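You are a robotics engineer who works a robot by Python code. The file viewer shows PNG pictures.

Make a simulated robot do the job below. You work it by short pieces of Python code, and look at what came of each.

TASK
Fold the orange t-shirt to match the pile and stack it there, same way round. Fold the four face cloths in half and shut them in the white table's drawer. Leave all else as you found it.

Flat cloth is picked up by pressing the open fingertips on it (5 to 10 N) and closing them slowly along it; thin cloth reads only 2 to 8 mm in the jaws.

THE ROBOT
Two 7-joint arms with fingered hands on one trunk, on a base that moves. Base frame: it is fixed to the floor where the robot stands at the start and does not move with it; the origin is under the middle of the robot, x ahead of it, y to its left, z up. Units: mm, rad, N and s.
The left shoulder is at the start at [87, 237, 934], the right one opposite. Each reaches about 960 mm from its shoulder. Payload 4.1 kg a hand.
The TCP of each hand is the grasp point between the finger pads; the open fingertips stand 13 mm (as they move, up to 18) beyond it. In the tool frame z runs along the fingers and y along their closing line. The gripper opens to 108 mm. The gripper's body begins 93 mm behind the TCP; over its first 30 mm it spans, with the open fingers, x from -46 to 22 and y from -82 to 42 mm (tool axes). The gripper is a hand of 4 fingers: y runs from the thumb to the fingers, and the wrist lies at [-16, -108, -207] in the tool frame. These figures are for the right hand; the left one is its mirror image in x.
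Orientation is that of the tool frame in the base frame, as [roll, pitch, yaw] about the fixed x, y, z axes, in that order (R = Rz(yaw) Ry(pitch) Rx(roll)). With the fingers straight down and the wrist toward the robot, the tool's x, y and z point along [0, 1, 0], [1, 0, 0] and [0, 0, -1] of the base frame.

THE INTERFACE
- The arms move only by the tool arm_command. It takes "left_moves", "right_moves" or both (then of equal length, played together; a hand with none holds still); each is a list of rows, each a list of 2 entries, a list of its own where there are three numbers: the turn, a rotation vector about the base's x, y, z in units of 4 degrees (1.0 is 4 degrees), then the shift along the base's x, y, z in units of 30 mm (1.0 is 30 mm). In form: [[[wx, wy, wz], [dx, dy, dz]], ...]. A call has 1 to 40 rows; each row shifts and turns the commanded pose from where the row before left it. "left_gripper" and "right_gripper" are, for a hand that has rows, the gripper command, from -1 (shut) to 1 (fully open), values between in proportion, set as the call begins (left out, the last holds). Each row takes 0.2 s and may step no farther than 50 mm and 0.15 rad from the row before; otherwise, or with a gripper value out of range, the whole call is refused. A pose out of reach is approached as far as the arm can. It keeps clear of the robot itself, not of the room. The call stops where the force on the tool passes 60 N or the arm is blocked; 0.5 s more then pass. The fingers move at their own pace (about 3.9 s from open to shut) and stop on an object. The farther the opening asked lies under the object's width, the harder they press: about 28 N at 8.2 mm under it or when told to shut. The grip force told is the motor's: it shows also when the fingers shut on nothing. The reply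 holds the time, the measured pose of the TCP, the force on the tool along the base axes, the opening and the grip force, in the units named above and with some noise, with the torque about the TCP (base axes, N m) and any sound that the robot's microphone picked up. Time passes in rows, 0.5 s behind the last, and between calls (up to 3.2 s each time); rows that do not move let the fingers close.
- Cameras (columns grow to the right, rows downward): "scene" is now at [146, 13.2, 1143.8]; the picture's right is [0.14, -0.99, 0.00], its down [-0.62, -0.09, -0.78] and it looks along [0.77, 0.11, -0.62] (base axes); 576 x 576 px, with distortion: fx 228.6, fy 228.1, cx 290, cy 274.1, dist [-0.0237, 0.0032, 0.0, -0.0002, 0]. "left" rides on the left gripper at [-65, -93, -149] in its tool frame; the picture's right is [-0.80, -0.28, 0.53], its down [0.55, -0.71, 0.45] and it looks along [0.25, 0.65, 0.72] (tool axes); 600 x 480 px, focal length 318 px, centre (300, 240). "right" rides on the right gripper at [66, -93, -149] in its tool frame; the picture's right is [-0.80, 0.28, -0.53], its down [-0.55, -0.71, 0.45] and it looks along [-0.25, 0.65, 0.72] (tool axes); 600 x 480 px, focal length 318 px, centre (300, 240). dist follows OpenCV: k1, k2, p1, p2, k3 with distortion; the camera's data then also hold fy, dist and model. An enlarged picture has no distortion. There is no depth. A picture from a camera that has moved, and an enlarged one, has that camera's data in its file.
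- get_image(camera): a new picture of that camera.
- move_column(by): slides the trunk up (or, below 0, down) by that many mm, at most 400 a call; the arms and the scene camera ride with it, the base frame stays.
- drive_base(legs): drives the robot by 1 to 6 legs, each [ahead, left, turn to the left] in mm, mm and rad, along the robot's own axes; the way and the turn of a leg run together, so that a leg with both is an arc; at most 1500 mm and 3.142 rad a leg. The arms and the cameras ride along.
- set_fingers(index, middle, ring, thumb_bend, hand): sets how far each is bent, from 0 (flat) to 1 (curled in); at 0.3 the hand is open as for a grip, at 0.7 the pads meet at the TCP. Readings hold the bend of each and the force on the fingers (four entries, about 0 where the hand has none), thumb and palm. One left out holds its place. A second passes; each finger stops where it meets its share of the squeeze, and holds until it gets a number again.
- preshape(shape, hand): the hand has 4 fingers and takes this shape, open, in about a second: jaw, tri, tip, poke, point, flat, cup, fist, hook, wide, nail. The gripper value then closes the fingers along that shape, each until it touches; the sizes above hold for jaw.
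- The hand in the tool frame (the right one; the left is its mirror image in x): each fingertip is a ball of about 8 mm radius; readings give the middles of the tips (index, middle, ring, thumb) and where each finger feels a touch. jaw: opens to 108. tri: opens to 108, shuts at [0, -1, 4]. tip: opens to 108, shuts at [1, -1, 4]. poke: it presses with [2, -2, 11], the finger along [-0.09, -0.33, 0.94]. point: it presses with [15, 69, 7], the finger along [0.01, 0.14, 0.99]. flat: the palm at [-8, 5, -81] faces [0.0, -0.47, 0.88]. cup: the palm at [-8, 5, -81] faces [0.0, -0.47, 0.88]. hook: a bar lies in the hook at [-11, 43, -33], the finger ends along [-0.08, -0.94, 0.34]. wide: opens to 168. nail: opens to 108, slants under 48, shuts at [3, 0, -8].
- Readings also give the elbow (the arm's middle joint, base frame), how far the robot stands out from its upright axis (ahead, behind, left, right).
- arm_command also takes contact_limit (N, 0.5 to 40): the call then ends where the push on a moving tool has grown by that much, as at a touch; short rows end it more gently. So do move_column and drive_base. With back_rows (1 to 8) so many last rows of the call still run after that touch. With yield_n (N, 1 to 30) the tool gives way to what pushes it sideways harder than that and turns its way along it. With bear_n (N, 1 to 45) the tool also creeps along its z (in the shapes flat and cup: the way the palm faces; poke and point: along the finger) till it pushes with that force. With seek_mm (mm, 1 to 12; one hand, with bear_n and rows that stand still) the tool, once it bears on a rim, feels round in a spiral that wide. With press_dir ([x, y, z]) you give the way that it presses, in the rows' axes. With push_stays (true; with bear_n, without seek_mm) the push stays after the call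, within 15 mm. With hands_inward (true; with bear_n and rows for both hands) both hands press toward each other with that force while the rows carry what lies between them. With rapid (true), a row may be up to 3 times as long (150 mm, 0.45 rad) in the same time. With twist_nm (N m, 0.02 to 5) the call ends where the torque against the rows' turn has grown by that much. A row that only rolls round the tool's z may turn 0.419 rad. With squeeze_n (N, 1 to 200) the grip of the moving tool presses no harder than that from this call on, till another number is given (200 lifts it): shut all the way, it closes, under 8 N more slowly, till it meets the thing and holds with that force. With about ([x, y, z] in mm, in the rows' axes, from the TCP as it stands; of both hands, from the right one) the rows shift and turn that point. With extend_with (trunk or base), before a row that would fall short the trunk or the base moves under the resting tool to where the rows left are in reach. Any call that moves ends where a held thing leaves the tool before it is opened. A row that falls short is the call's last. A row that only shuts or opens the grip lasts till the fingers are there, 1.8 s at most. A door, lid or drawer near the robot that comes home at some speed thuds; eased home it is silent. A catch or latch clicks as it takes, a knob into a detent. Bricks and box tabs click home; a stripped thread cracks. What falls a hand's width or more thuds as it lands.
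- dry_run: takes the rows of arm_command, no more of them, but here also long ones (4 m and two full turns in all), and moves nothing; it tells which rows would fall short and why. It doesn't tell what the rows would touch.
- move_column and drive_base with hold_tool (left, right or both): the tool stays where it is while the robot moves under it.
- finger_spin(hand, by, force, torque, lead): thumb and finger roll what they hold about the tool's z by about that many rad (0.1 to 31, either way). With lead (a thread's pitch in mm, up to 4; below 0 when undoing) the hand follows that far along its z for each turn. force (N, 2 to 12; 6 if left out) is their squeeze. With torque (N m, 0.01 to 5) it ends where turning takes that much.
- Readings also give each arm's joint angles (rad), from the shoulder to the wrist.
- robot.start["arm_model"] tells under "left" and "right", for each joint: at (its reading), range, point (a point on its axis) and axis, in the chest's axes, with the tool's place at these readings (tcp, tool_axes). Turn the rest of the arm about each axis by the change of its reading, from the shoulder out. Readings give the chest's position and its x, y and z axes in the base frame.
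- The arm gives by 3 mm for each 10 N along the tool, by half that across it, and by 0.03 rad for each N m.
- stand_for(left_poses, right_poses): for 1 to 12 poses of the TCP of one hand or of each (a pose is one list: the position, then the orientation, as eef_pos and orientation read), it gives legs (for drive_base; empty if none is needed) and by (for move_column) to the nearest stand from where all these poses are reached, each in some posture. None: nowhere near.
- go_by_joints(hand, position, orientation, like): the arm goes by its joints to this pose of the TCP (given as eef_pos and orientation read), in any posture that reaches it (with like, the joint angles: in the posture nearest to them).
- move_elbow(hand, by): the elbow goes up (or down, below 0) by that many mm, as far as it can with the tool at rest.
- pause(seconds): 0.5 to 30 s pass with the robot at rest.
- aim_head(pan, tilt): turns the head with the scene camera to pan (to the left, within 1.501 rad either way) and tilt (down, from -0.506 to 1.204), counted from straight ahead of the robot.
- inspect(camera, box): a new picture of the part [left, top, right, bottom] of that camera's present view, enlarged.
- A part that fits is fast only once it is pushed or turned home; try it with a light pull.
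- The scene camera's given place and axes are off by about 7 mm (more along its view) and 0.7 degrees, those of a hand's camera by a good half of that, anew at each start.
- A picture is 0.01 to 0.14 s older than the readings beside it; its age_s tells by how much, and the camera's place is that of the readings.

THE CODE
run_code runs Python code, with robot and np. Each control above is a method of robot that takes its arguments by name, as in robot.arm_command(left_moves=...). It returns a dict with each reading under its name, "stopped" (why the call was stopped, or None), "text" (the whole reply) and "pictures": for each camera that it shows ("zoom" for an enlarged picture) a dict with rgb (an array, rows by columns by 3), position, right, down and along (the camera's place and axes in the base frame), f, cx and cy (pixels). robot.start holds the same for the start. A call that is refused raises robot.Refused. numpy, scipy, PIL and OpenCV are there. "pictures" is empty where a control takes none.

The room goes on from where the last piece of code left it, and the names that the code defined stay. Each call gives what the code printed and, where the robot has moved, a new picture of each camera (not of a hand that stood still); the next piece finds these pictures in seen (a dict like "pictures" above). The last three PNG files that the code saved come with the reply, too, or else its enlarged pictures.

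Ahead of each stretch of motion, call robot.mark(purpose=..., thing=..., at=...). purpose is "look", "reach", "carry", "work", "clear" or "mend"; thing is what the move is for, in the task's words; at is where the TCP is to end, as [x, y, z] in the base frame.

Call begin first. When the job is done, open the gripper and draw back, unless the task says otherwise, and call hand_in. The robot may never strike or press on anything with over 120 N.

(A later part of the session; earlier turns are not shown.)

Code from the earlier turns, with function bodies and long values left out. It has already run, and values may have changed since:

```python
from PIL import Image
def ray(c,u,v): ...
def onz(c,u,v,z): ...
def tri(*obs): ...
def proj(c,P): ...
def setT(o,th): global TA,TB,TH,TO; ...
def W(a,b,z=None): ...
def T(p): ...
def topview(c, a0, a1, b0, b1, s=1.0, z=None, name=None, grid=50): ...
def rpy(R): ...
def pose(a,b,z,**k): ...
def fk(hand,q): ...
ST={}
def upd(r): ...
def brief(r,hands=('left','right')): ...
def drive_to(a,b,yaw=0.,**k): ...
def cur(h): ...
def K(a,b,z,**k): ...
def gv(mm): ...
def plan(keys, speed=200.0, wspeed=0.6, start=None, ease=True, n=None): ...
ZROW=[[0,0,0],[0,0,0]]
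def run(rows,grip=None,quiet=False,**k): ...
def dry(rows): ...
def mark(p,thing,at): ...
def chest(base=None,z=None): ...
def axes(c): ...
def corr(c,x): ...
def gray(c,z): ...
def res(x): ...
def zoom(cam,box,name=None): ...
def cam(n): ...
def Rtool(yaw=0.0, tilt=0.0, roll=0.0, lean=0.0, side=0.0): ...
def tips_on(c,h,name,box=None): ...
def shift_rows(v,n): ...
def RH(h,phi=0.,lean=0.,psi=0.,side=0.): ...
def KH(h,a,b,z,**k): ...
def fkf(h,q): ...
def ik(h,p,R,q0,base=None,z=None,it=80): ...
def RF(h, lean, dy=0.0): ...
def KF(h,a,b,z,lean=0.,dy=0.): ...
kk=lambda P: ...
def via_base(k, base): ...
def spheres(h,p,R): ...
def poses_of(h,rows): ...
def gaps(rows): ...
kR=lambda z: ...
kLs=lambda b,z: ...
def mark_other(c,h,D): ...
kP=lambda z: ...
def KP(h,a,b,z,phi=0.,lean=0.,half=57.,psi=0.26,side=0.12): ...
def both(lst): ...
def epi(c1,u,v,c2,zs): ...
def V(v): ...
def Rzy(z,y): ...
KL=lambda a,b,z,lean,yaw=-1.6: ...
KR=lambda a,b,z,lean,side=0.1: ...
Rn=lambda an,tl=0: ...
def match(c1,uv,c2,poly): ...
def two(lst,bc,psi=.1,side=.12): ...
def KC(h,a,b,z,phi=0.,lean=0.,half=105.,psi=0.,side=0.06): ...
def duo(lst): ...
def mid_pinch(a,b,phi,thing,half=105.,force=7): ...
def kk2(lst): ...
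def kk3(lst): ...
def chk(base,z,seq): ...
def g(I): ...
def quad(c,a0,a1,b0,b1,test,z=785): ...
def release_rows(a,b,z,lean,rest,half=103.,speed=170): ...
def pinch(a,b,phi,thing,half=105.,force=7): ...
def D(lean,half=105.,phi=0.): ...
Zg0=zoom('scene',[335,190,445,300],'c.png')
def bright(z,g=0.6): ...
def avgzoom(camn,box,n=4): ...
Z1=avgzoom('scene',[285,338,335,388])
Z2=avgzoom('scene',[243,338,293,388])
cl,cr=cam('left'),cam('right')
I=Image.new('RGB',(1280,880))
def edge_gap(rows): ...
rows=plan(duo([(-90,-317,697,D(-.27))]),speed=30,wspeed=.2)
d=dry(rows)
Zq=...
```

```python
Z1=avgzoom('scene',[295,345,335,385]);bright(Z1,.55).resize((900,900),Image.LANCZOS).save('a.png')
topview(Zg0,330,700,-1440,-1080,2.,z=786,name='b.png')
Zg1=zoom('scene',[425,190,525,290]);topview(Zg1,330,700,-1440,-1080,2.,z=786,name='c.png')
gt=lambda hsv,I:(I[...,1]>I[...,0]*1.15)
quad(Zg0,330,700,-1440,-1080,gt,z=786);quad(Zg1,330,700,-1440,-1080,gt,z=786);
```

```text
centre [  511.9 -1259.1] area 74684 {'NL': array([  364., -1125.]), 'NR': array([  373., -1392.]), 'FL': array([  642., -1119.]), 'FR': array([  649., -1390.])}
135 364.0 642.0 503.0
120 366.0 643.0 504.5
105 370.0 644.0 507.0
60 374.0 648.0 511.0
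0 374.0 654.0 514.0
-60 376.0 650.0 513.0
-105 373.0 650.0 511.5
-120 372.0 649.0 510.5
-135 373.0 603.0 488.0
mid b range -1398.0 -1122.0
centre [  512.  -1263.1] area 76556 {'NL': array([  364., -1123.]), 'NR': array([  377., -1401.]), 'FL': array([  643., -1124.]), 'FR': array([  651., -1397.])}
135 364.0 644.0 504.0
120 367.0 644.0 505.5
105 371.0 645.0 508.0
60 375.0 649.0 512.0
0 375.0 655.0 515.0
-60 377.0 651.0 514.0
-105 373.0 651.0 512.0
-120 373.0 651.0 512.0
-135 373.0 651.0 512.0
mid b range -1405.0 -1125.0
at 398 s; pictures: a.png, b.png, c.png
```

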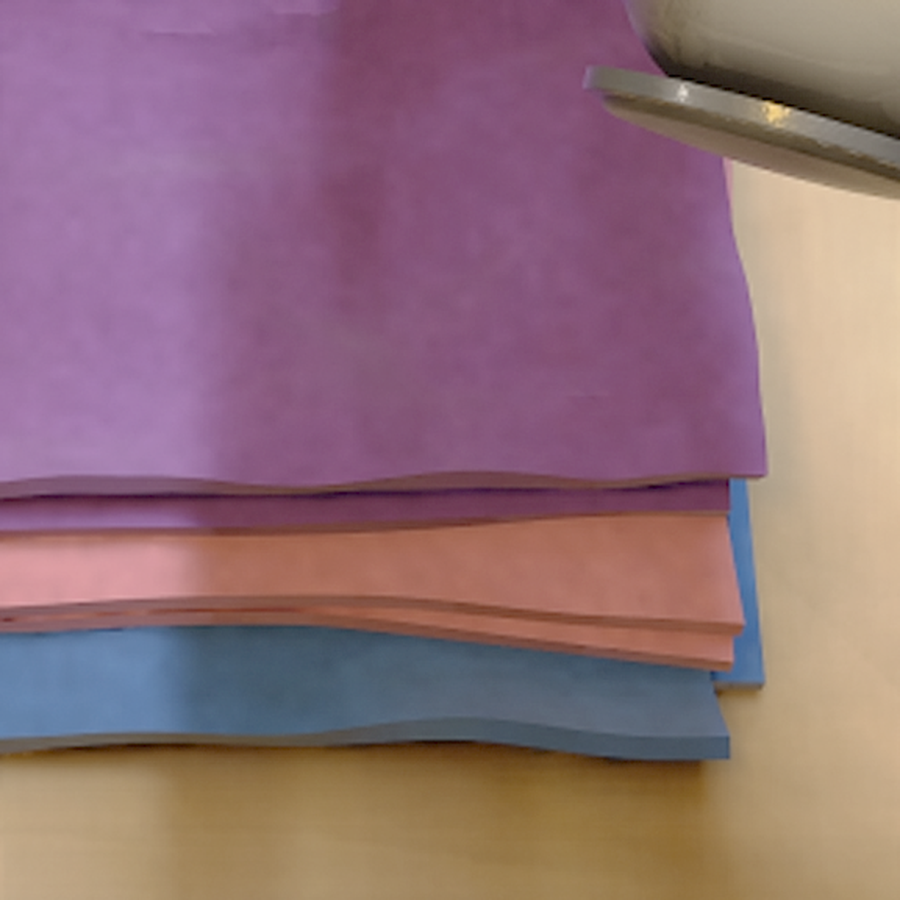

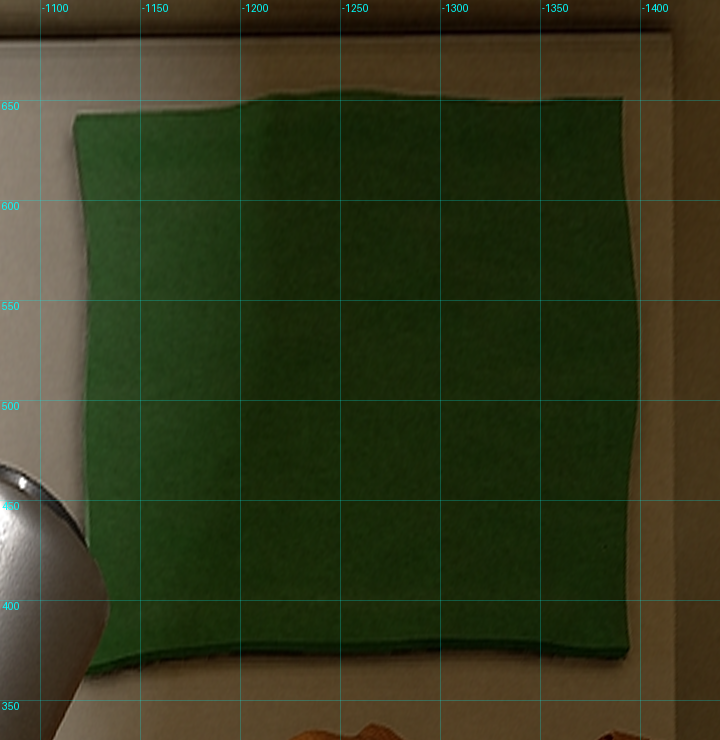

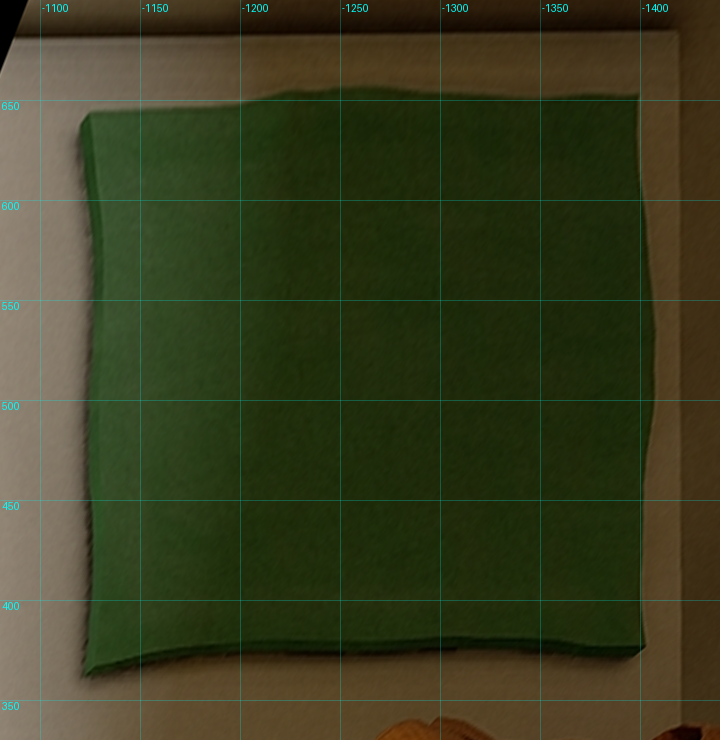

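```python
QL0=np.array(ST['left_joint angles'])
seq=[('pre',(480,-1245,895,D(0))),('pinch',(502,-1258,795,D(0,105,.025))),('up',(495,-1250,945,D(0))),('back',(330,-1150,1000,D(0)))]
for base in[(-285,-1150,0),(-300,-1150,0),(-285,-1150,-.12),(-300,-1130,-.15)]:
    chk(base,1300,seq)
print(ST['stands out'])
c=cam('scene');topview(c,-900,700,-2300,-500,.5,z=770,name='a.png',grid=100);topview(c,-900,700,-2300,-500,.5,z=0,name='b.png',grid=100);
```

```text
(-285, -1150, 0) 1300 left pre:e0/m0.72/el130,-872,1110 pinch:e0/m0.54/el119,-942,1092 up:e0/m0.78/el154,-867,1157 back:e0/m0.39/el106,-696,1215
(-285, -1150, 0) 1300 right pre:e0/m1.01/el91,-1570,1130 pinch:e0/m0.91/el89,-1513,1084 up:e0/m0.95/el103,-1573,1155 back:e0/m0.39/el106,-1604,1213
(-300, -1150, 0) 1300 left pre:e0/m0.70/el119,-883,1116 pinch:e0/m0.49/el110,-963,1104 up:e0/m0.75/el143,-878,1163 back:e0/m0.44/el94,-700,1214
(-300, -1150, 0) 1300 right pre:e0/m1.03/el83,-1559,1132 pinch:e0/m0.88/el84,-1498,1090 up:e0/m0.97/el95,-1561,1156 back:e0/m0.44/el94,-1600,1212
(-285, -1150, -0.12) 1300 left pre:e0/m0.81/el145,-858,1097 pinch:e0/m0.70/el131,-918,1069 up:e0/m0.79/el172,-851,1147 back:e0/m0.30/el121,-691,1218
(-285, -1150, -0.12) 1300 right pre:e0/m0.92/el77,-1549,1128 pinch:e0/m0.73/el81,-1483,1094 up:e0/m0.95/el90,-1552,1154 back:e0/m0.49/el87,-1597,1209
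(-300, -1130, -0.15) 1300 left pre:e0/m0.82/el142,-860,1100 pinch:e0/m0.67/el129,-924,1077 up:e0/m0.80/el168,-855,1149 back:e0/m0.33/el125,-689,1219
(-300, -1130, -0.15) 1300 right pre:e0/m0.88/el63,-1521,1135 pinch:e0/m0.62/el77,-1439,1112 up:e0/m0.90/el75,-1524,1161 back:e0/m0.55/el60,-1584,1206
[610.0, 290.0, 450.0, 470.0]
at 398 s; pictures: a.png, b.png
```

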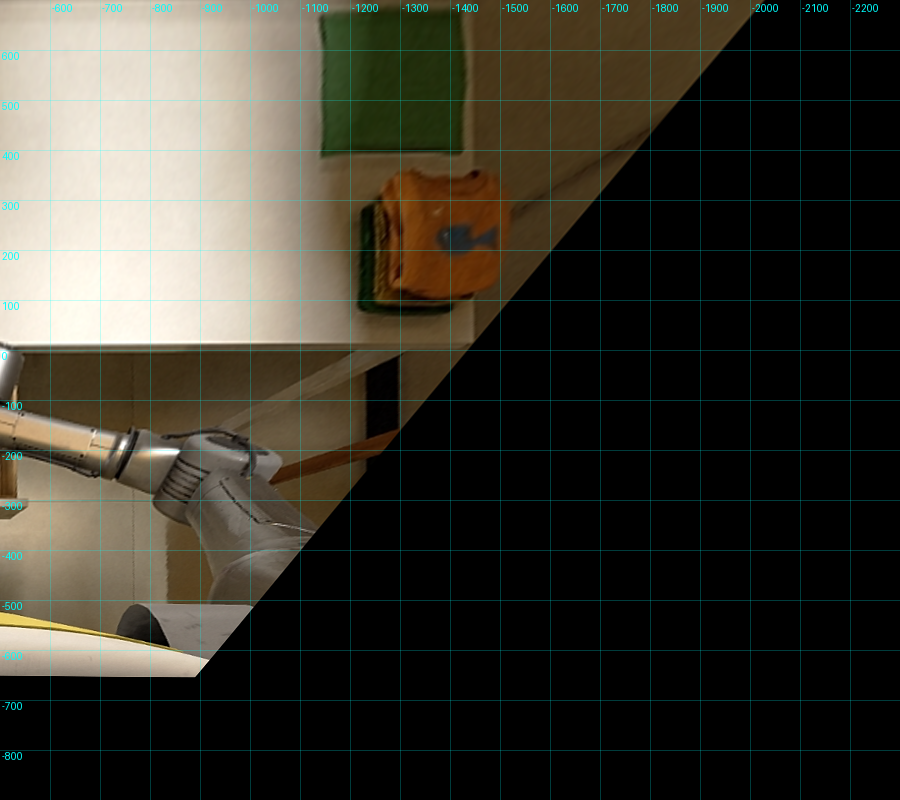

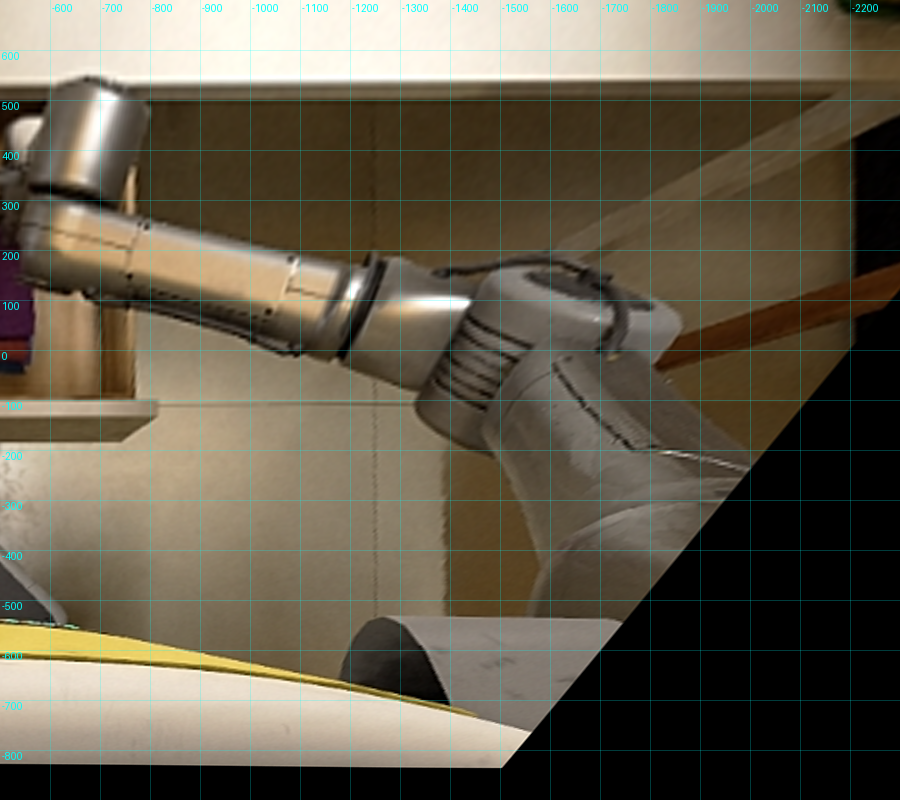

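```python
def drive_path(pts,**k):
    x,y,h=ST['robot x, y, heading'];legs=[]
    for a,b,yaw in pts:
        P=W(a,b);d=np.array([P[0]-x,P[1]-y]);dth=TH+yaw-h
        c,s=np.cos(-(h+dth/2)),np.sin(-(h+dth/2))
        v=np.array([c*d[0]-s*d[1],s*d[0]+c*d[1]])/np.sinc(dth/2/np.pi)
        legs.append([float(v[0]),float(v[1]),float(dth)]);x,y,h=P[0],P[1],TH+yaw
    r=upd(robot.drive_base(legs=legs,**k))
    x,y,h=r['robot x, y, heading'];print('base T',T([x,y,0]),'yaw',round(h-TH,3),r['stopped']);return r
BASE=(-308,-1145,0)
k1=duo([(-89,-317,706,D(-.24))]);r1=plan(k1,n=6,ease=False,speed=10)
k2=duo([(-90,-317,745,D(-.1)),(-96,-319,805,D(0)),(-30,-340,865,D(0))])
for h in k2:k2[h].append(via_base(KC(h,480,-1250,895,**D(0,105,.02)),BASE))
r2=plan(k2,start={h:k1[h][0] for h in k1},speed=170)
rows={h:r1[h]+r2[h] for h in r1};d=dry(rows);gaps(rows);g_=edge_gap(rows)
if 'every row' in d['text'] and g_>17:
    mark('clear','purple face cloth',k2['right'][-1][0])
    r=run(rows,grip=52)
    Zst=zoom('scene',[230,290,360,420]);bright(Zst,.7).save('a.png')
    if not r['stopped']:
        mark('reach','green face cloth',KC('right',502,-1258,795,**D(0,105,.025))[0])
        r=drive_path([(-585,-760,0),BASE]);brief(r)
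```

```text
DRY: every row is in reach
left fingertips at the last pose, as now bent (base frame): [[779.0, 130.0, 892.0], [773.0, 150.0, 890.0], [763.0, 164.0, 893.0], [761.0, 134.0, 891.0]]
right fingertips at the last pose, as now bent (base frame): [[851.0, -46.0, 892.0], [858.0, -63.0, 892.0], [863.0, -80.0, 894.0], [839.0, -60.0, 891.0]]
min gap 48 at 0 lowest body z 713 at 0
edge gap 19
t=403.2 stopped=None
 left: T[ 164.5  -319.69  895.3 ] F[-0.5, -0.2, 3.2] w=52.0 gf=0.0 ff=[0.0, 0.1, 0.2, 0.1, 0.0, 0.0] elbT[-218.38  -82.57 1098.  ]
 right: T[ 166.96 -529.67  895.  ] F[-0.1, 1.1, 0.8] w=52.4 gf=0.1 ff=[0.0, 0.0, 0.0, 0.0, 0.1, 0.1] elbT[-240.38 -728.03 1143.  ]
  >> ["left joints allow a turn about the tool's z of: [1.222, -0.873]", "right joints allow a turn about the tool's z of: [0.873, -1.222]"]
base T [ -313.07 -1142.69     0.  ] yaw 0.003 None
t=409.0 stopped=None
 left: T[  476.18 -1141.44   895.4 ] F[-0.1, -0.3, 1.3] w=52.0 gf=0.0 ff=[0.0, 0.0, 0.0, 0.0, 0.0, 0.0] elbT[  92.72 -905.81 1097.  ]
 right: T[  479.91 -1350.94   894.9 ] F[0.3, 1.3, -0.2] w=52.4 gf=0.0 ff=[0.0, 0.0, 0.0, 0.0, 0.0, 0.1] elbT[   72.95 -1551.07  1143.  ]
at 409 s; pictures: scene, right, left, a.png
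```

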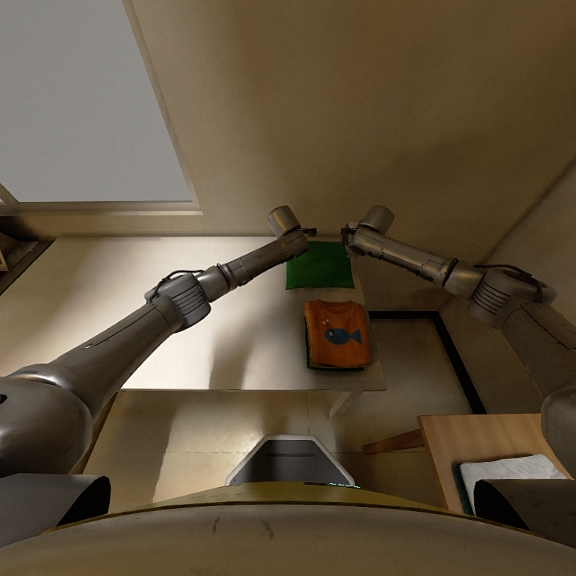

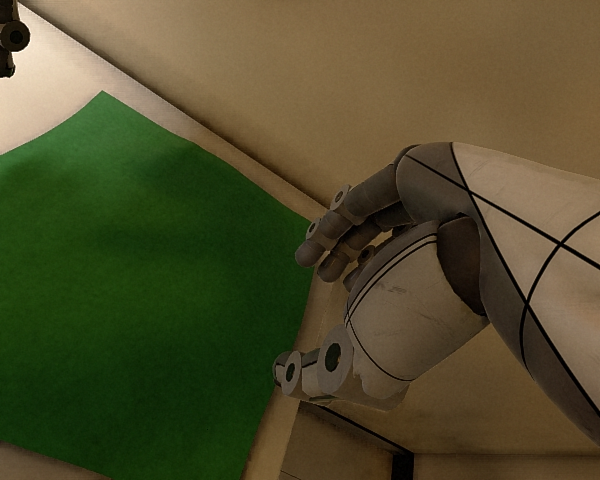

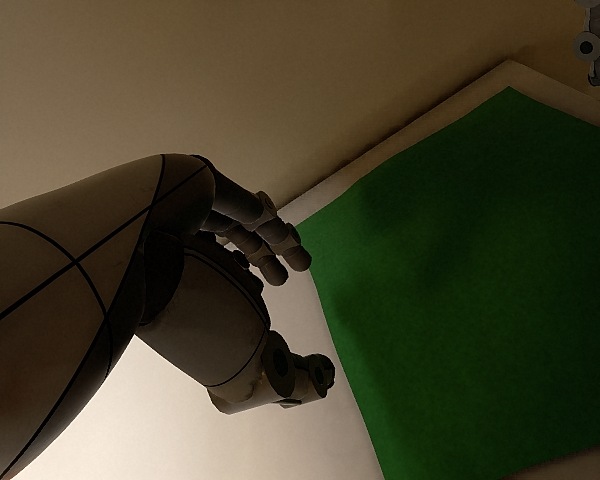

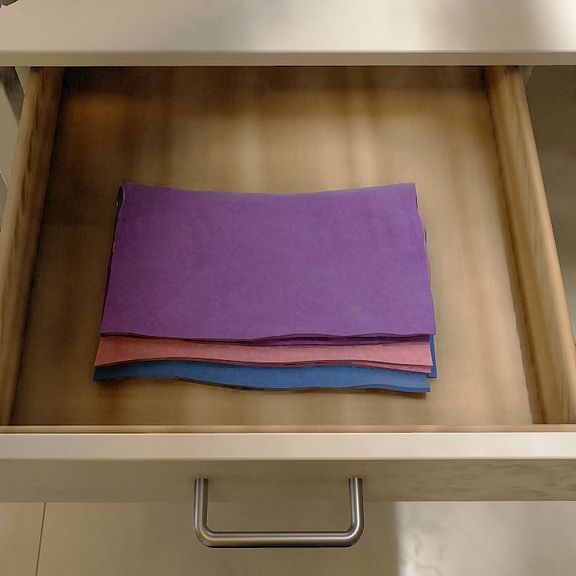

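```python
cl,cr=cam('left'),cam('right')
Zg=zoom('scene',[270,215,370,315]);topview(Zg,330,700,-1440,-1080,2.,z=786,name='a.png')
quad(Zg,330,700,-1440,-1080,gt,z=786)
print('FL',T(onz(cr,102,91,786)),'FR',T(onz(cl,509,86,786)),'R edge',T(onz(cr,243,478,786)),T(onz(cr,302,325,786)),'L edge',T(onz(cl,383,478,786)),T(onz(cl,335,350,786)))
print('near',T(onz(cr,5,442,786)),T(onz(cr,100,475,786)),T(onz(cl,595,446,786)),T(onz(cl,510,476,786)))
Zsh=avgzoom('scene',[290,285,390,385]);bright(Zsh,.65).resize((900,900),Image.LANCZOS).save('b.png')
topview(Zst,-310,20,-560,-80,1.8,z=680,name='c.png');
```

```text
centre [  496.9 -1267.8] area 64239 {'NL': array([  363., -1119.]), 'NR': array([  373., -1390.]), 'FL': array([  650., -1215.]), 'FR': array([  647., -1373.])}
135 365.0 521.0 443.0
120 368.0 539.0 453.5
105 371.0 540.0 455.5
60 375.0 578.0 476.5
0 375.0 651.0 513.0
-60 376.0 646.0 511.0
-105 372.0 648.0 510.0
-120 372.0 623.0 497.5
mid b range -1394.0 -1120.0
FL [  641.31 -1109.78   786.  ] FR [  646.89 -1383.25   786.  ] R edge [  402.98 -1393.06   786.  ] [  528.5 -1397.9   786. ] L edge [  397.55 -1119.12   786.  ] [  489.29 -1118.08   786.  ]
near [  373.78 -1253.13   786.  ] [  376.21 -1307.17   786.  ] [  377.27 -1239.14   786.  ] [  377.43 -1191.76   786.  ]
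at 409 s; pictures: a.png, b.png, c.png
```

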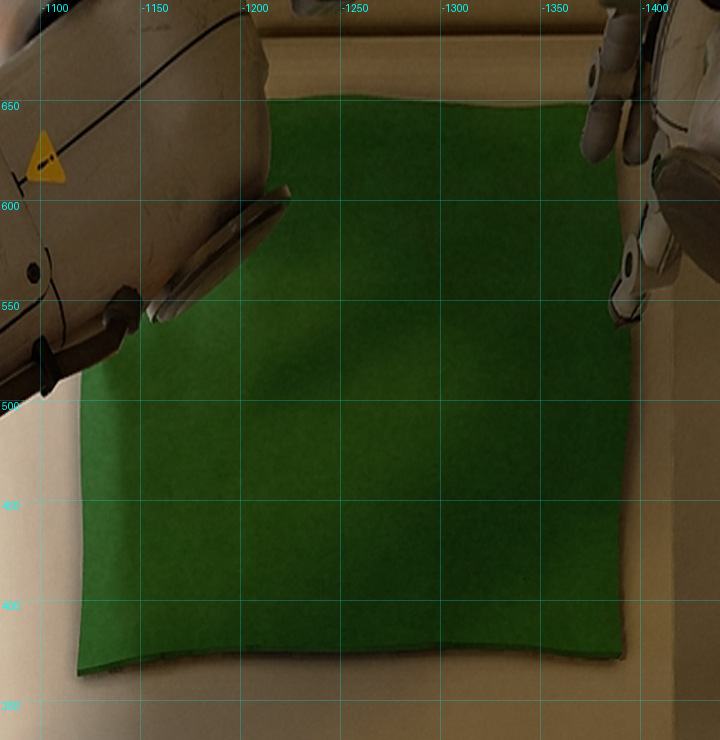

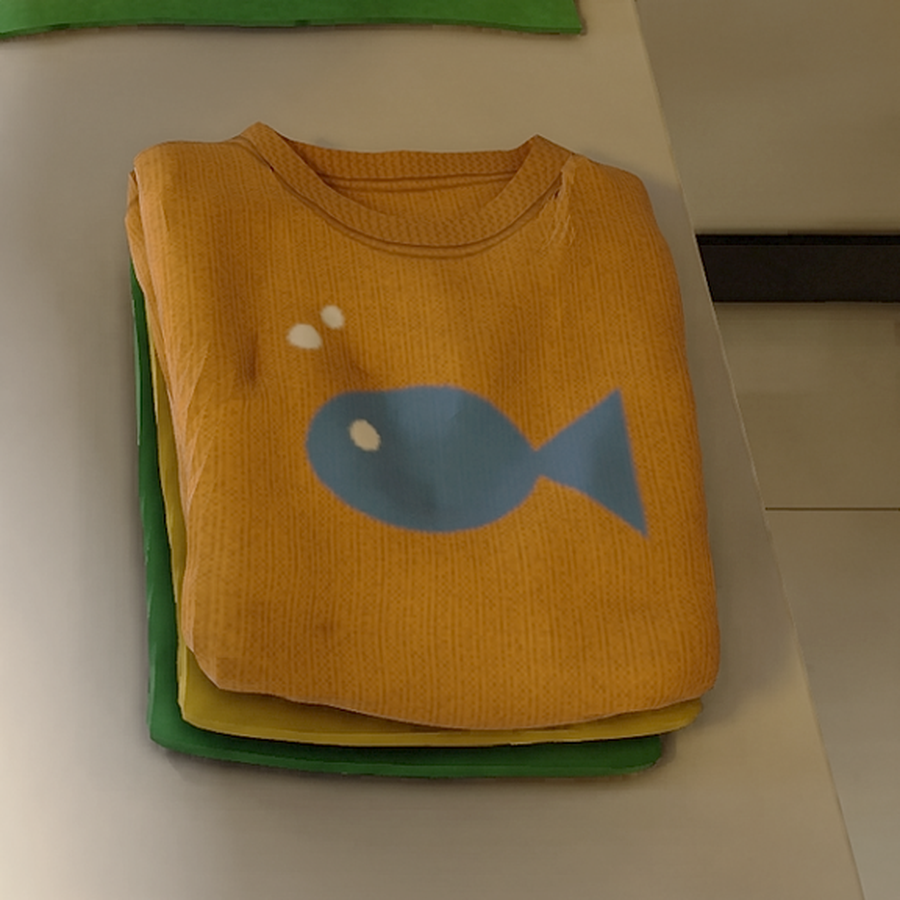

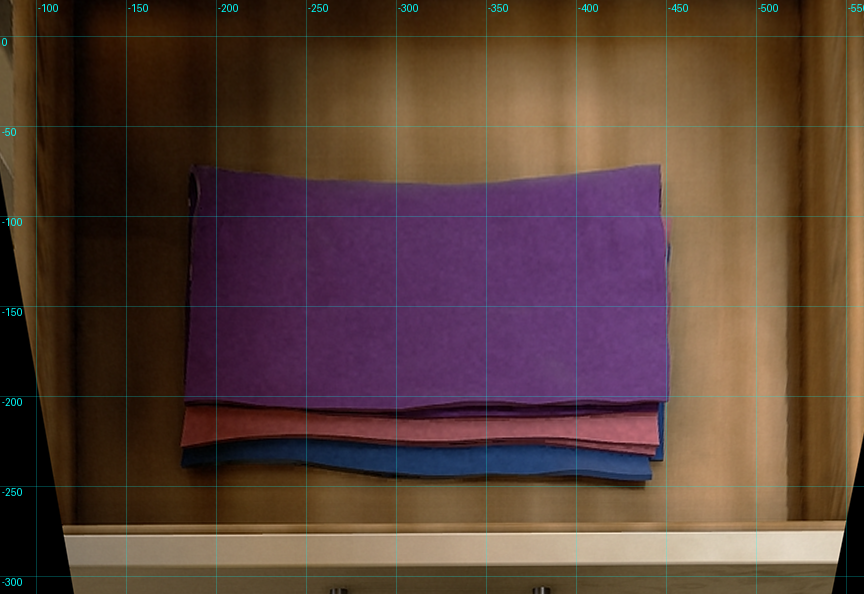

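```python
rows=plan(duo([(499,-1256,835,D(0,105,.022)),(501.5,-1257.5,796,D(0,105,.022))]),speed=110);d=dry(rows)
if 'every row' in d['text']:
    r=run(rows,quiet=True)
    r=run({h:[ZROW]*4 for h in('left','right')},bear_n=7)
    mark('work','green face cloth',KC('right',501.5,-1257.5,795,**D(0,105,.022))[0])
    r=run({h:[ZROW]*11 for h in('left','right')},grip=0,bear_n=7,squeeze_n=15)
    print(ST['left_fingertips'],ST['right_fingertips'])
    bright(zoom('left',[200,200,450,400])).save('a.png');bright(zoom('right',[150,200,400,400])).save('b.png')
```

```text
DRY: every row is in reach
left fingertips at the last pose, as now bent (base frame): [[1422.0, -509.0, 793.0], [1415.0, -492.0, 792.0], [1409.0, -476.0, 794.0], [1355.0, -524.0, 793.0]]
right fingertips at the last pose, as now bent (base frame): [[1498.0, -688.0, 793.0], [1504.0, -704.0, 792.0], [1511.0, -721.0, 795.0], [1439.0, -724.0, 793.0]]
  >> ["left joints allow a turn about the tool's z of: [0.349, 0.0]", "right joints allow a turn about the tool's z of: [0.873, -0.349]"]
t=412.1 stopped=None
 left: T[  502.34 -1153.63   795.2 ] F[1.9, 1.0, 6.7] w=52.0 gf=0.0 ff=[0.0, 0.0, 0.0, 0.0, 0.0, 0.0] elbT[   86.27 -1018.2   1120.  ]
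 right: T[  504.49 -1362.5    795.5 ] F[-0.8, -0.9, 7.8] w=51.7 gf=0.0 ff=[0.0, 0.0, 0.1, 0.0, 0.0, 0.1] elbT[   79.74 -1487.14  1105.  ]
  >> ["left joints allow a turn about the tool's z of: [0.349, 0.0]", "right joints allow a turn about the tool's z of: [0.873, -0.349]"]
t=417.2 stopped=None
 left: T[  501.97 -1154.02   795.9 ] F[0.7, -2.5, 7.3] w=0.0 gf=14.7 ff=[0.0, 0.0, 0.0, 0.1, 0.0, 0.1] elbT[   86.47 -1020.43  1121.  ]
 right: T[  503.83 -1361.71   795.7 ] F[1.4, 0.6, 6.9] w=0.0 gf=14.3 ff=[0.1, 0.0, 0.1, 0.1, 0.1, 0.0] elbT[   79.74 -1487.14  1105.  ]
  >> ["left joints allow a turn about the tool's z of: [0.349, 0.0]", "right joints allow a turn about the tool's z of: [0.873, -0.349]"]
[[-10.0, 3.5, 5.2], [8.8, 7.5, 5.0], [27.5, -0.3, 0.7], [-1.4, -11.2, 5.0]] [[7.3, 3.7, 4.5], [-8.9, 6.6, 3.8], [-26.8, 0.0, 0.3], [0.1, -12.2, 4.8]]
at 417 s; pictures: scene, right, left, a.png, b.png
```

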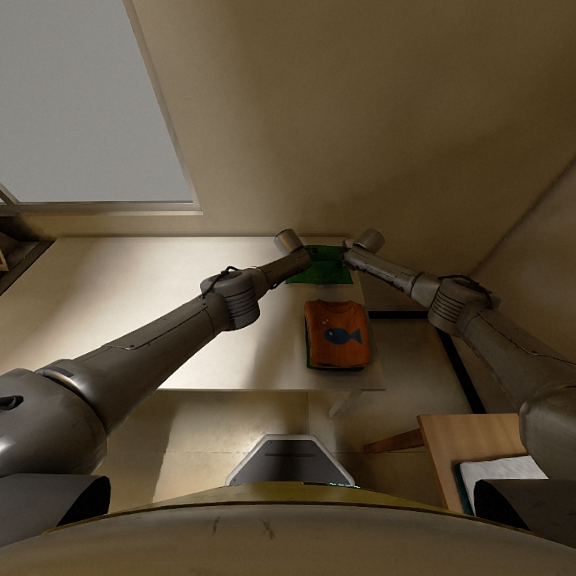

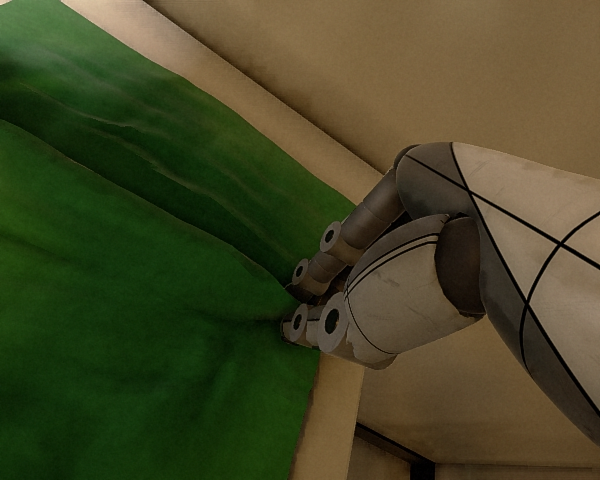

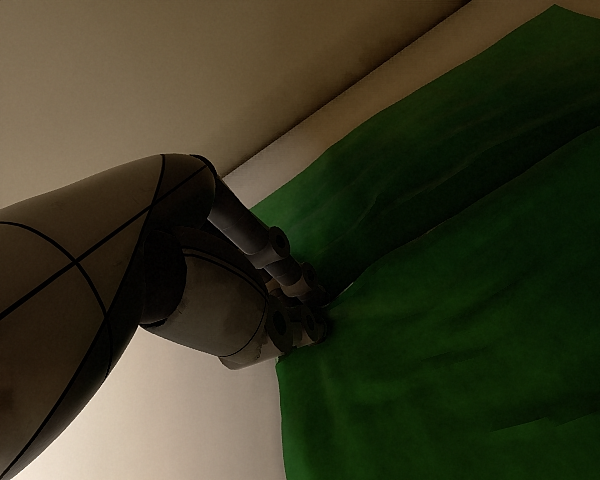

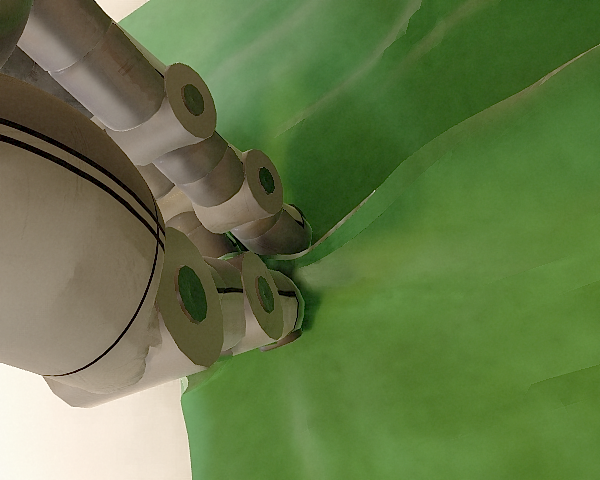

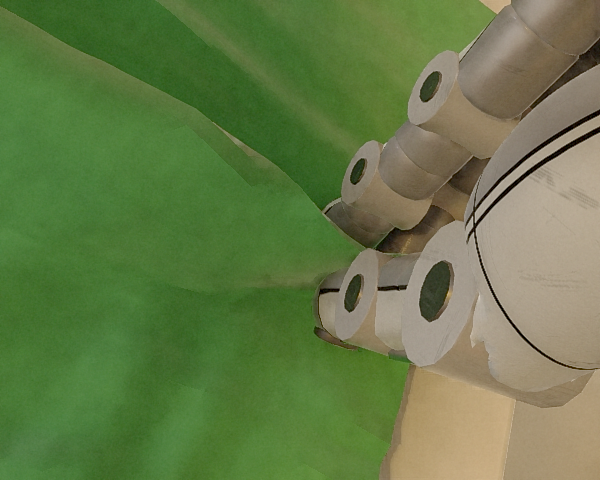

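```python
BASE=(-622,-318,0)
mark('work','green face cloth',KC('right',460,-1145,950,**D(0))[0])
k1=duo([(502,-1257.5,850,D(0,105,.02)),(498,-1254,918,D(0,105,.02)),(485,-1220,948,D(0,105,.01)),(455,-1143,950,D(0))])
rows=plan(k1,speed=140,wspeed=.5);d=dry(rows);gaps(rows)
if 'every row' in d['text']:
    r=run(rows)
    Zh=avgzoom('scene',[230,200,350,320],2);bright(Zh,.6).save('a.png')
    if min(ST['left_grip_force'],ST['right_grip_force'])>10 and not r['stopped']:
        mark('carry','green face cloth',KC('right',-95,-317,708,**D(-.3))[0])
        r=drive_path([(-585,-760,0),BASE]);brief(r)
        if min(ST['left_grip_force'],ST['right_grip_force'])>10 and not r['stopped']:
            rows=plan(duo([(-20,-317,946,D(0)),(-150,-317,900,D(-.06)),(-205,-317,838,D(-.15))]),speed=160);d=dry(rows)
            if 'every row' in d['text']:
                r=run(rows)
    B=zoom('right',[100,240,400,480]);C=avgzoom('scene',[240,310,350,410],2);bright(B,.6).save('b.png');bright(C,.6).resize((1000,1000),Image.LANCZOS).save('c.png')
```

```text
DRY: every row is in reach
left fingertips at the last pose, as now bent (base frame): [[1308.0, -431.0, 945.0], [1305.0, -412.0, 944.0], [1292.0, -398.0, 948.0], [1292.0, -428.0, 945.0]]
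right fingertips at the last pose, as now bent (base frame): [[1383.0, -612.0, 943.0], [1391.0, -626.0, 943.0], [1392.0, -645.0, 946.0], [1371.0, -624.0, 944.0]]
min gap 47 at 0 lowest body z 833 at 0
t=420.8 stopped=None
 left: T[  451.76 -1035.21   949.  ] F[0.4, -1.5, 1.3] w=0.0 gf=15.2 ff=[0.1, 0.1, 0.0, 0.0, 0.0, 0.0] elbT[  77.99 -792.63 1106.  ]
 right: T[  454.64 -1248.24   946.9 ] F[0.1, 1.8, -0.4] w=0.0 gf=14.8 ff=[0.0, 0.1, 0.1, 0.0, 0.0, 0.0] elbT[   92.73 -1511.56  1142.9 ]
  >> ["left joints allow a turn about the tool's z of: [1.571, -0.873]", "right joints allow a turn about the tool's z of: [1.047, -1.571]"]
base T [-630.88 -321.77    0.  ] yaw -0.001 None
t=426.8 stopped=None
 left: T[ 140.38 -217.88  949.  ] F[-1.5, -0.5, 1.6] w=0.0 gf=15.8 ff=[0.1, 0.0, 0.1, 0.1, 0.1, 0.0] elbT[-233.07   25.22 1106.  ]
 right: T[ 142.7  -430.69  947.6 ] F[1.2, 2.1, 0.8] w=0.0 gf=14.6 ff=[0.0, 0.0, 0.1, 0.1, 0.1, 0.0] elbT[-219.27 -693.34 1144.  ]
DRY: every row is in reach
left fingertips at the last pose, as now bent (base frame): [[395.0, 96.0, 833.0], [392.0, 115.0, 832.0], [379.0, 129.0, 837.0], [379.0, 99.0, 836.0]]
right fingertips at the last pose, as now bent (base frame): [[466.0, -83.0, 833.0], [474.0, -98.0, 833.0], [476.0, -118.0, 836.0], [454.0, -96.0, 836.0]]
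t=430.5 stopped=None
 left: T[-206.01 -211.89  837.9 ] F[1.3, 0.5, 1.0] w=0.0 gf=14.6 ff=[0.0, 0.0, 0.0, 0.0, 0.0, 0.0] elbT[-435.72  111.07  991.  ]
 right: T[-205.74 -421.97  838.3 ] F[-1.2, 0.1, 1.7] w=0.0 gf=15.1 ff=[0.0, 0.1, 0.0, 0.0, 0.0, 0.0] elbT[-378.95 -774.69 1032.  ]
  >> ["left joints allow a turn about the tool's z of: [5.585, -0.524]", "right joints allow a turn about the tool's z of: [0.524, -1.571]"]
at 431 s; pictures: scene, right, left, a.png, b.png, c.png
```

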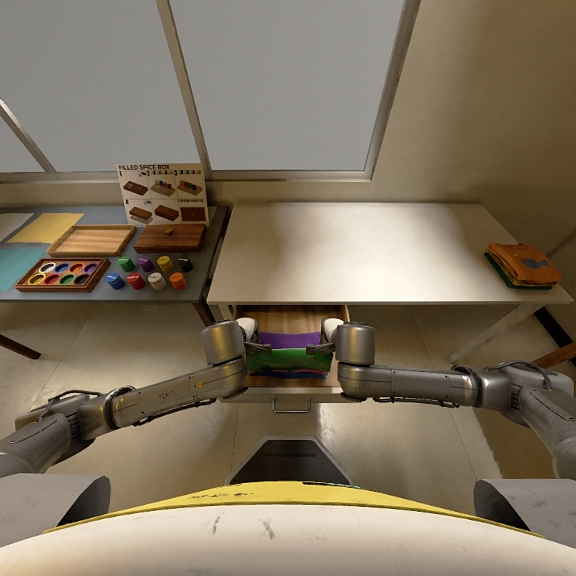

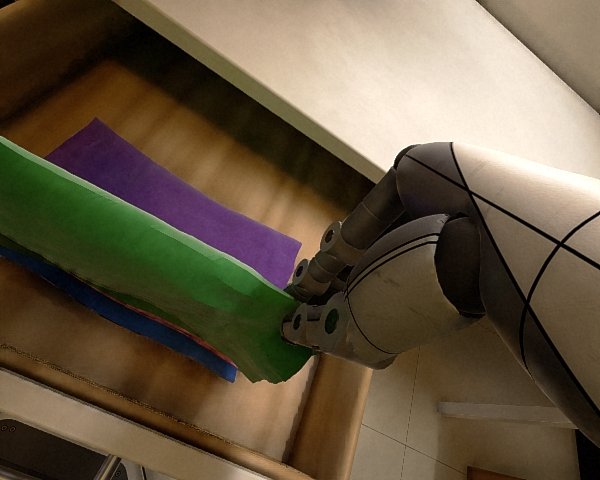

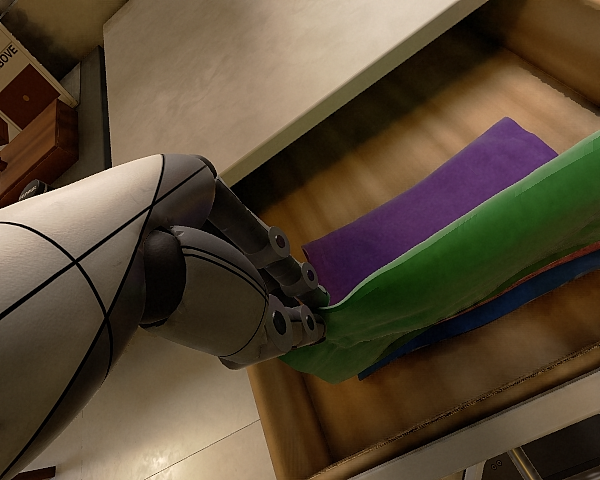

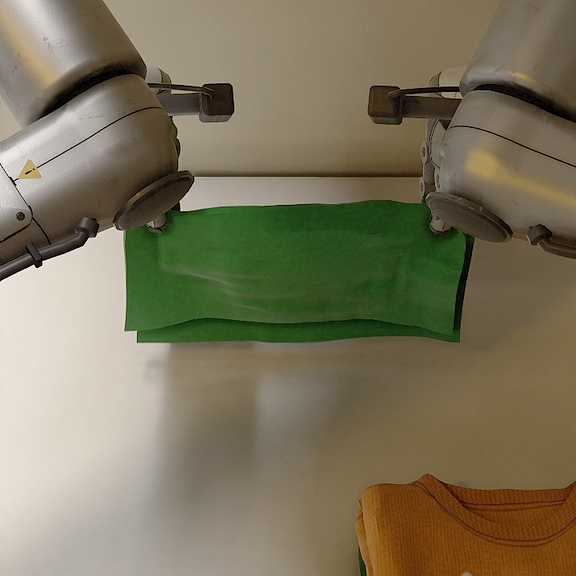

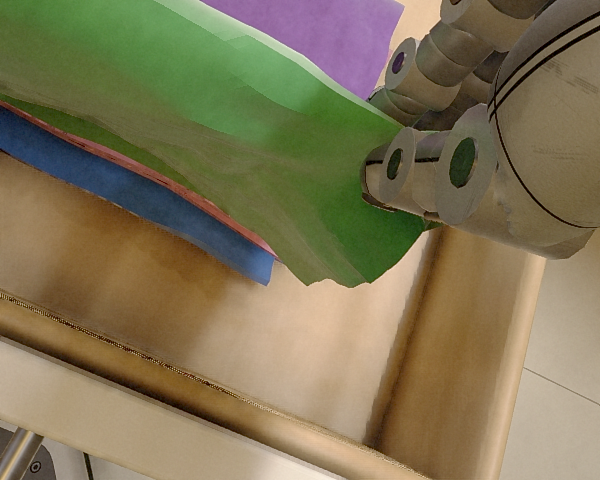

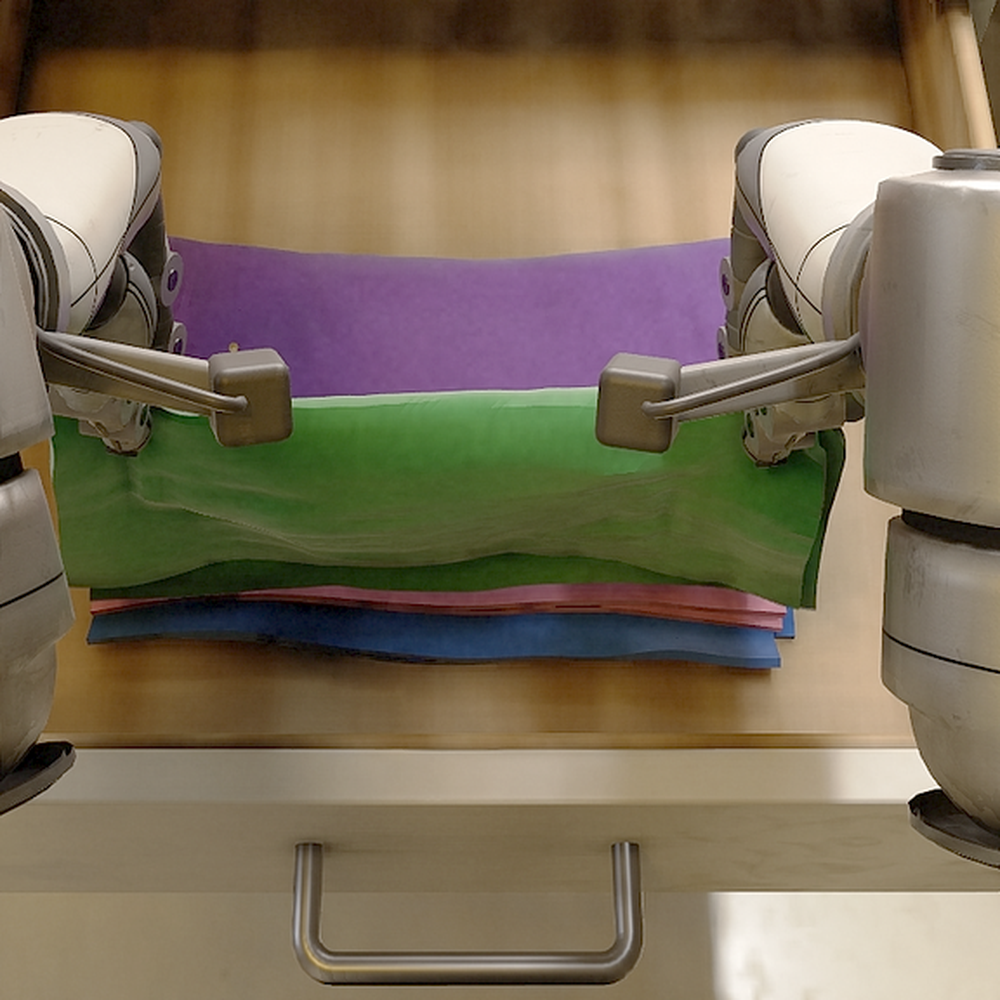

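```python
rows=plan(duo([(-190,-316,806,D(-.22)),(-157,-316,766,D(-.28)),(-120,-316,726,D(-.29)),(-89,-316,708,D(-.24))]),speed=95,wspeed=.4);d=dry(rows);gaps(rows);g_=edge_gap(rows)
if 'every row' in d['text'] and g_>14:
    r=run(rows)
    Zq=avgzoom('scene',[240,315,340,390]);bright(Zq,.6).resize((1152,1152),Image.LANCZOS).crop((0,150,1152,1000)).save('a.png')
```

```text
DRY: every row is in reach
left fingertips at the last pose, as now bent (base frame): [[503.0, 139.0, 703.0], [500.0, 158.0, 701.0], [488.0, 173.0, 707.0], [488.0, 142.0, 707.0]]
right fingertips at the last pose, as now bent (base frame): [[574.0, -40.0, 702.0], [582.0, -55.0, 702.0], [584.0, -74.0, 706.0], [562.0, -53.0, 707.0]]
min gap 48 at 0 lowest body z 725 at 11
edge gap 21
t=433.9 stopped=None
 left: T[ -88.75 -211.12  708.7 ] F[1.7, 0.4, 1.5] w=0.0 gf=15.0 ff=[0.1, 0.0, 0.1, 0.0, 0.1, 0.1] elbT[-377.44   62.45  990.  ]
 right: T[ -88.82 -421.28  707.8 ] F[-1.1, 2.2, -0.1] w=0.0 gf=15.2 ff=[0.0, 0.1, 0.0, 0.0, 0.0, 0.0] elbT[-337.95 -716.65 1020.  ]
  >> ["left joints allow a turn about the tool's z of: [1.047, -1.047]", "right joints allow a turn about the tool's z of: [1.047, -1.047]"]
at 434 s; pictures: scene, right, left, a.png
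```

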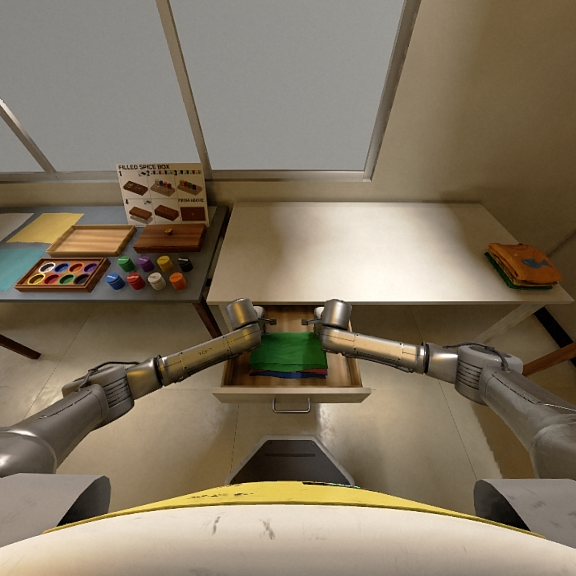

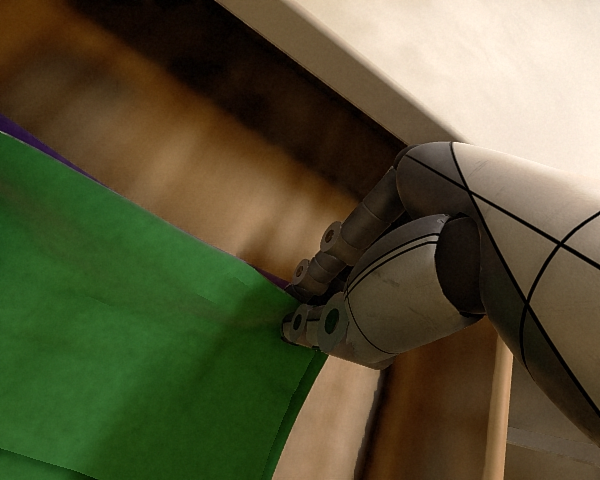

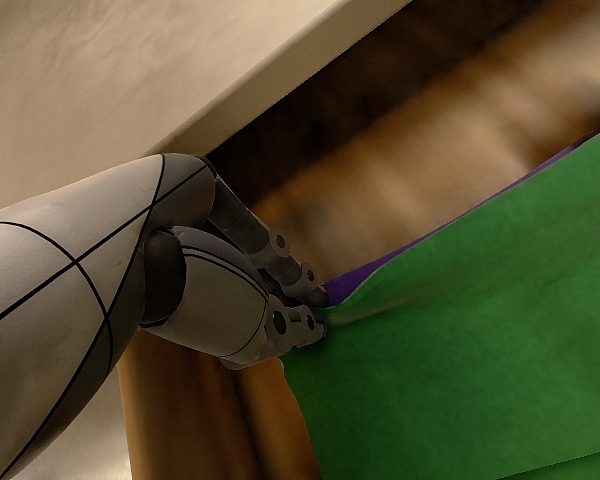

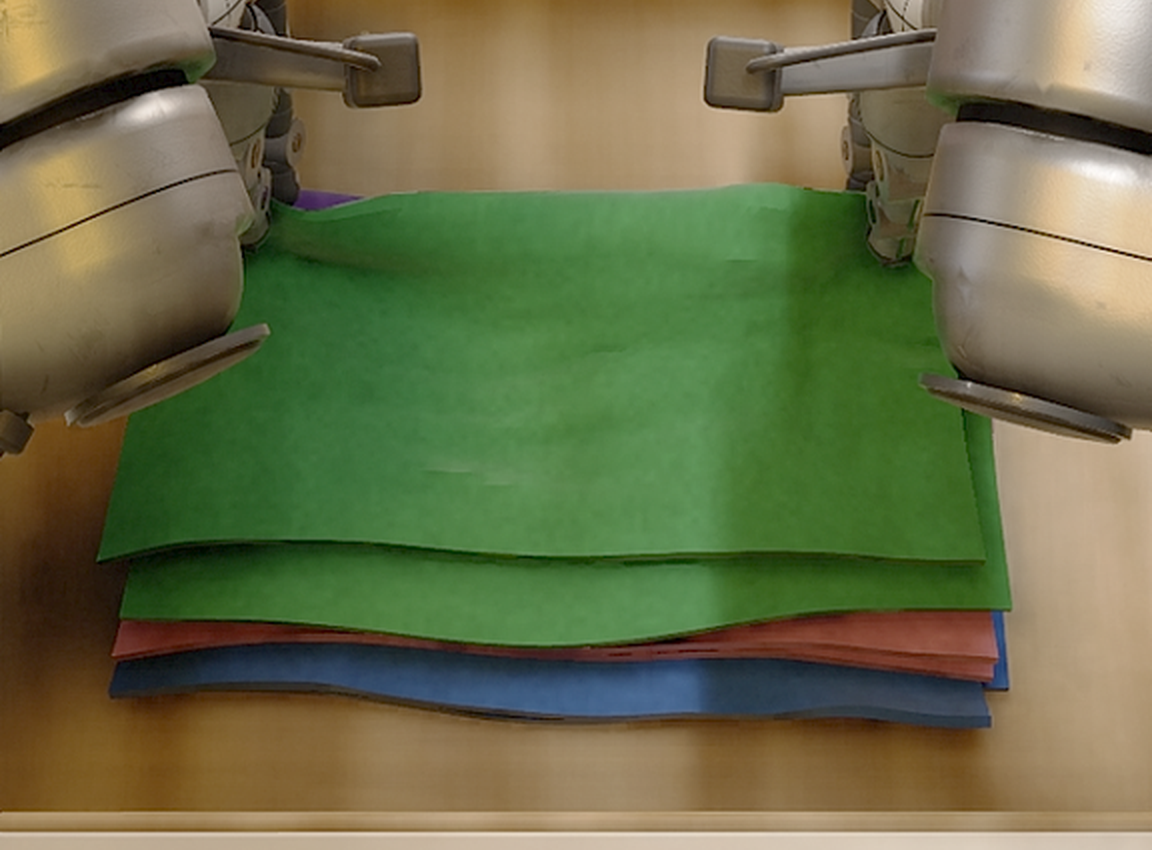

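```python
def zq(u,v,z): return T(onz(Zq,u/2*Zq['rgb'].shape[1]/576,(v+150)/2*Zq['rgb'].shape[0]/576,z)).round()
print(Zq['rgb'].shape)
print('top',[zq(u,v,686) for u,v in[(97,558),(300,541),(560,556),(800,551),(985,560)]])
print('bottom',[zq(u,v,678) for u,v in[(120,616),(300,617),(560,644),(800,617),(1011,608)]])
cl,cr=cam('left'),cam('right')
I=Image.new('RGB',(1280,880))
for i,c in enumerate((cl,cr,Zq)):
    t=topview(c,-270,-50,-480,-160,2,z=686);I.paste(t,((i%2)*640,(i//2)*440))
I.save('c.png')
# hanging lengths from the picture taken over the table
for u,v in[(126,330),(290,322),(452,333),(137,342),(290,342),(459,342)]:
    o,d=ray(Zh,u,v);o_=T(o);d_=T(o+d)-o_
    print((u,v),[(o_+d_*(a-o_[0])/d_[0]).round() for a in(445,455)])
```

```text
(576, 576, 3)
top [array([-201., -174.,  686.]), array([-196., -235.,  686.]), array([-200., -315.,  686.]), array([-198., -388.,  686.]), array([-200., -444.,  686.])]
bottom [array([-216., -181.,  678.]), array([-216., -236.,  678.]), array([-223., -315.,  678.]), array([-215., -388.,  678.]), array([-212., -452.,  678.])]
(126, 330) [array([ 445., -999.,  816.]), array([ 455., -997.,  805.])]
(290, 322) [array([  445., -1137.,   828.]), array([  455., -1137.,   817.])]
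(452, 333) [array([  445., -1273.,   815.]), array([  455., -1275.,   804.])]
(137, 342) [array([  445., -1007.,   801.]), array([  455., -1005.,   789.])]
(290, 342) [array([  445., -1137.,   802.]), array([  455., -1137.,   791.])]
(459, 342) [array([  445., -1280.,   804.]), array([  455., -1282.,   793.])]
at 434 s; pictures: c.png
```

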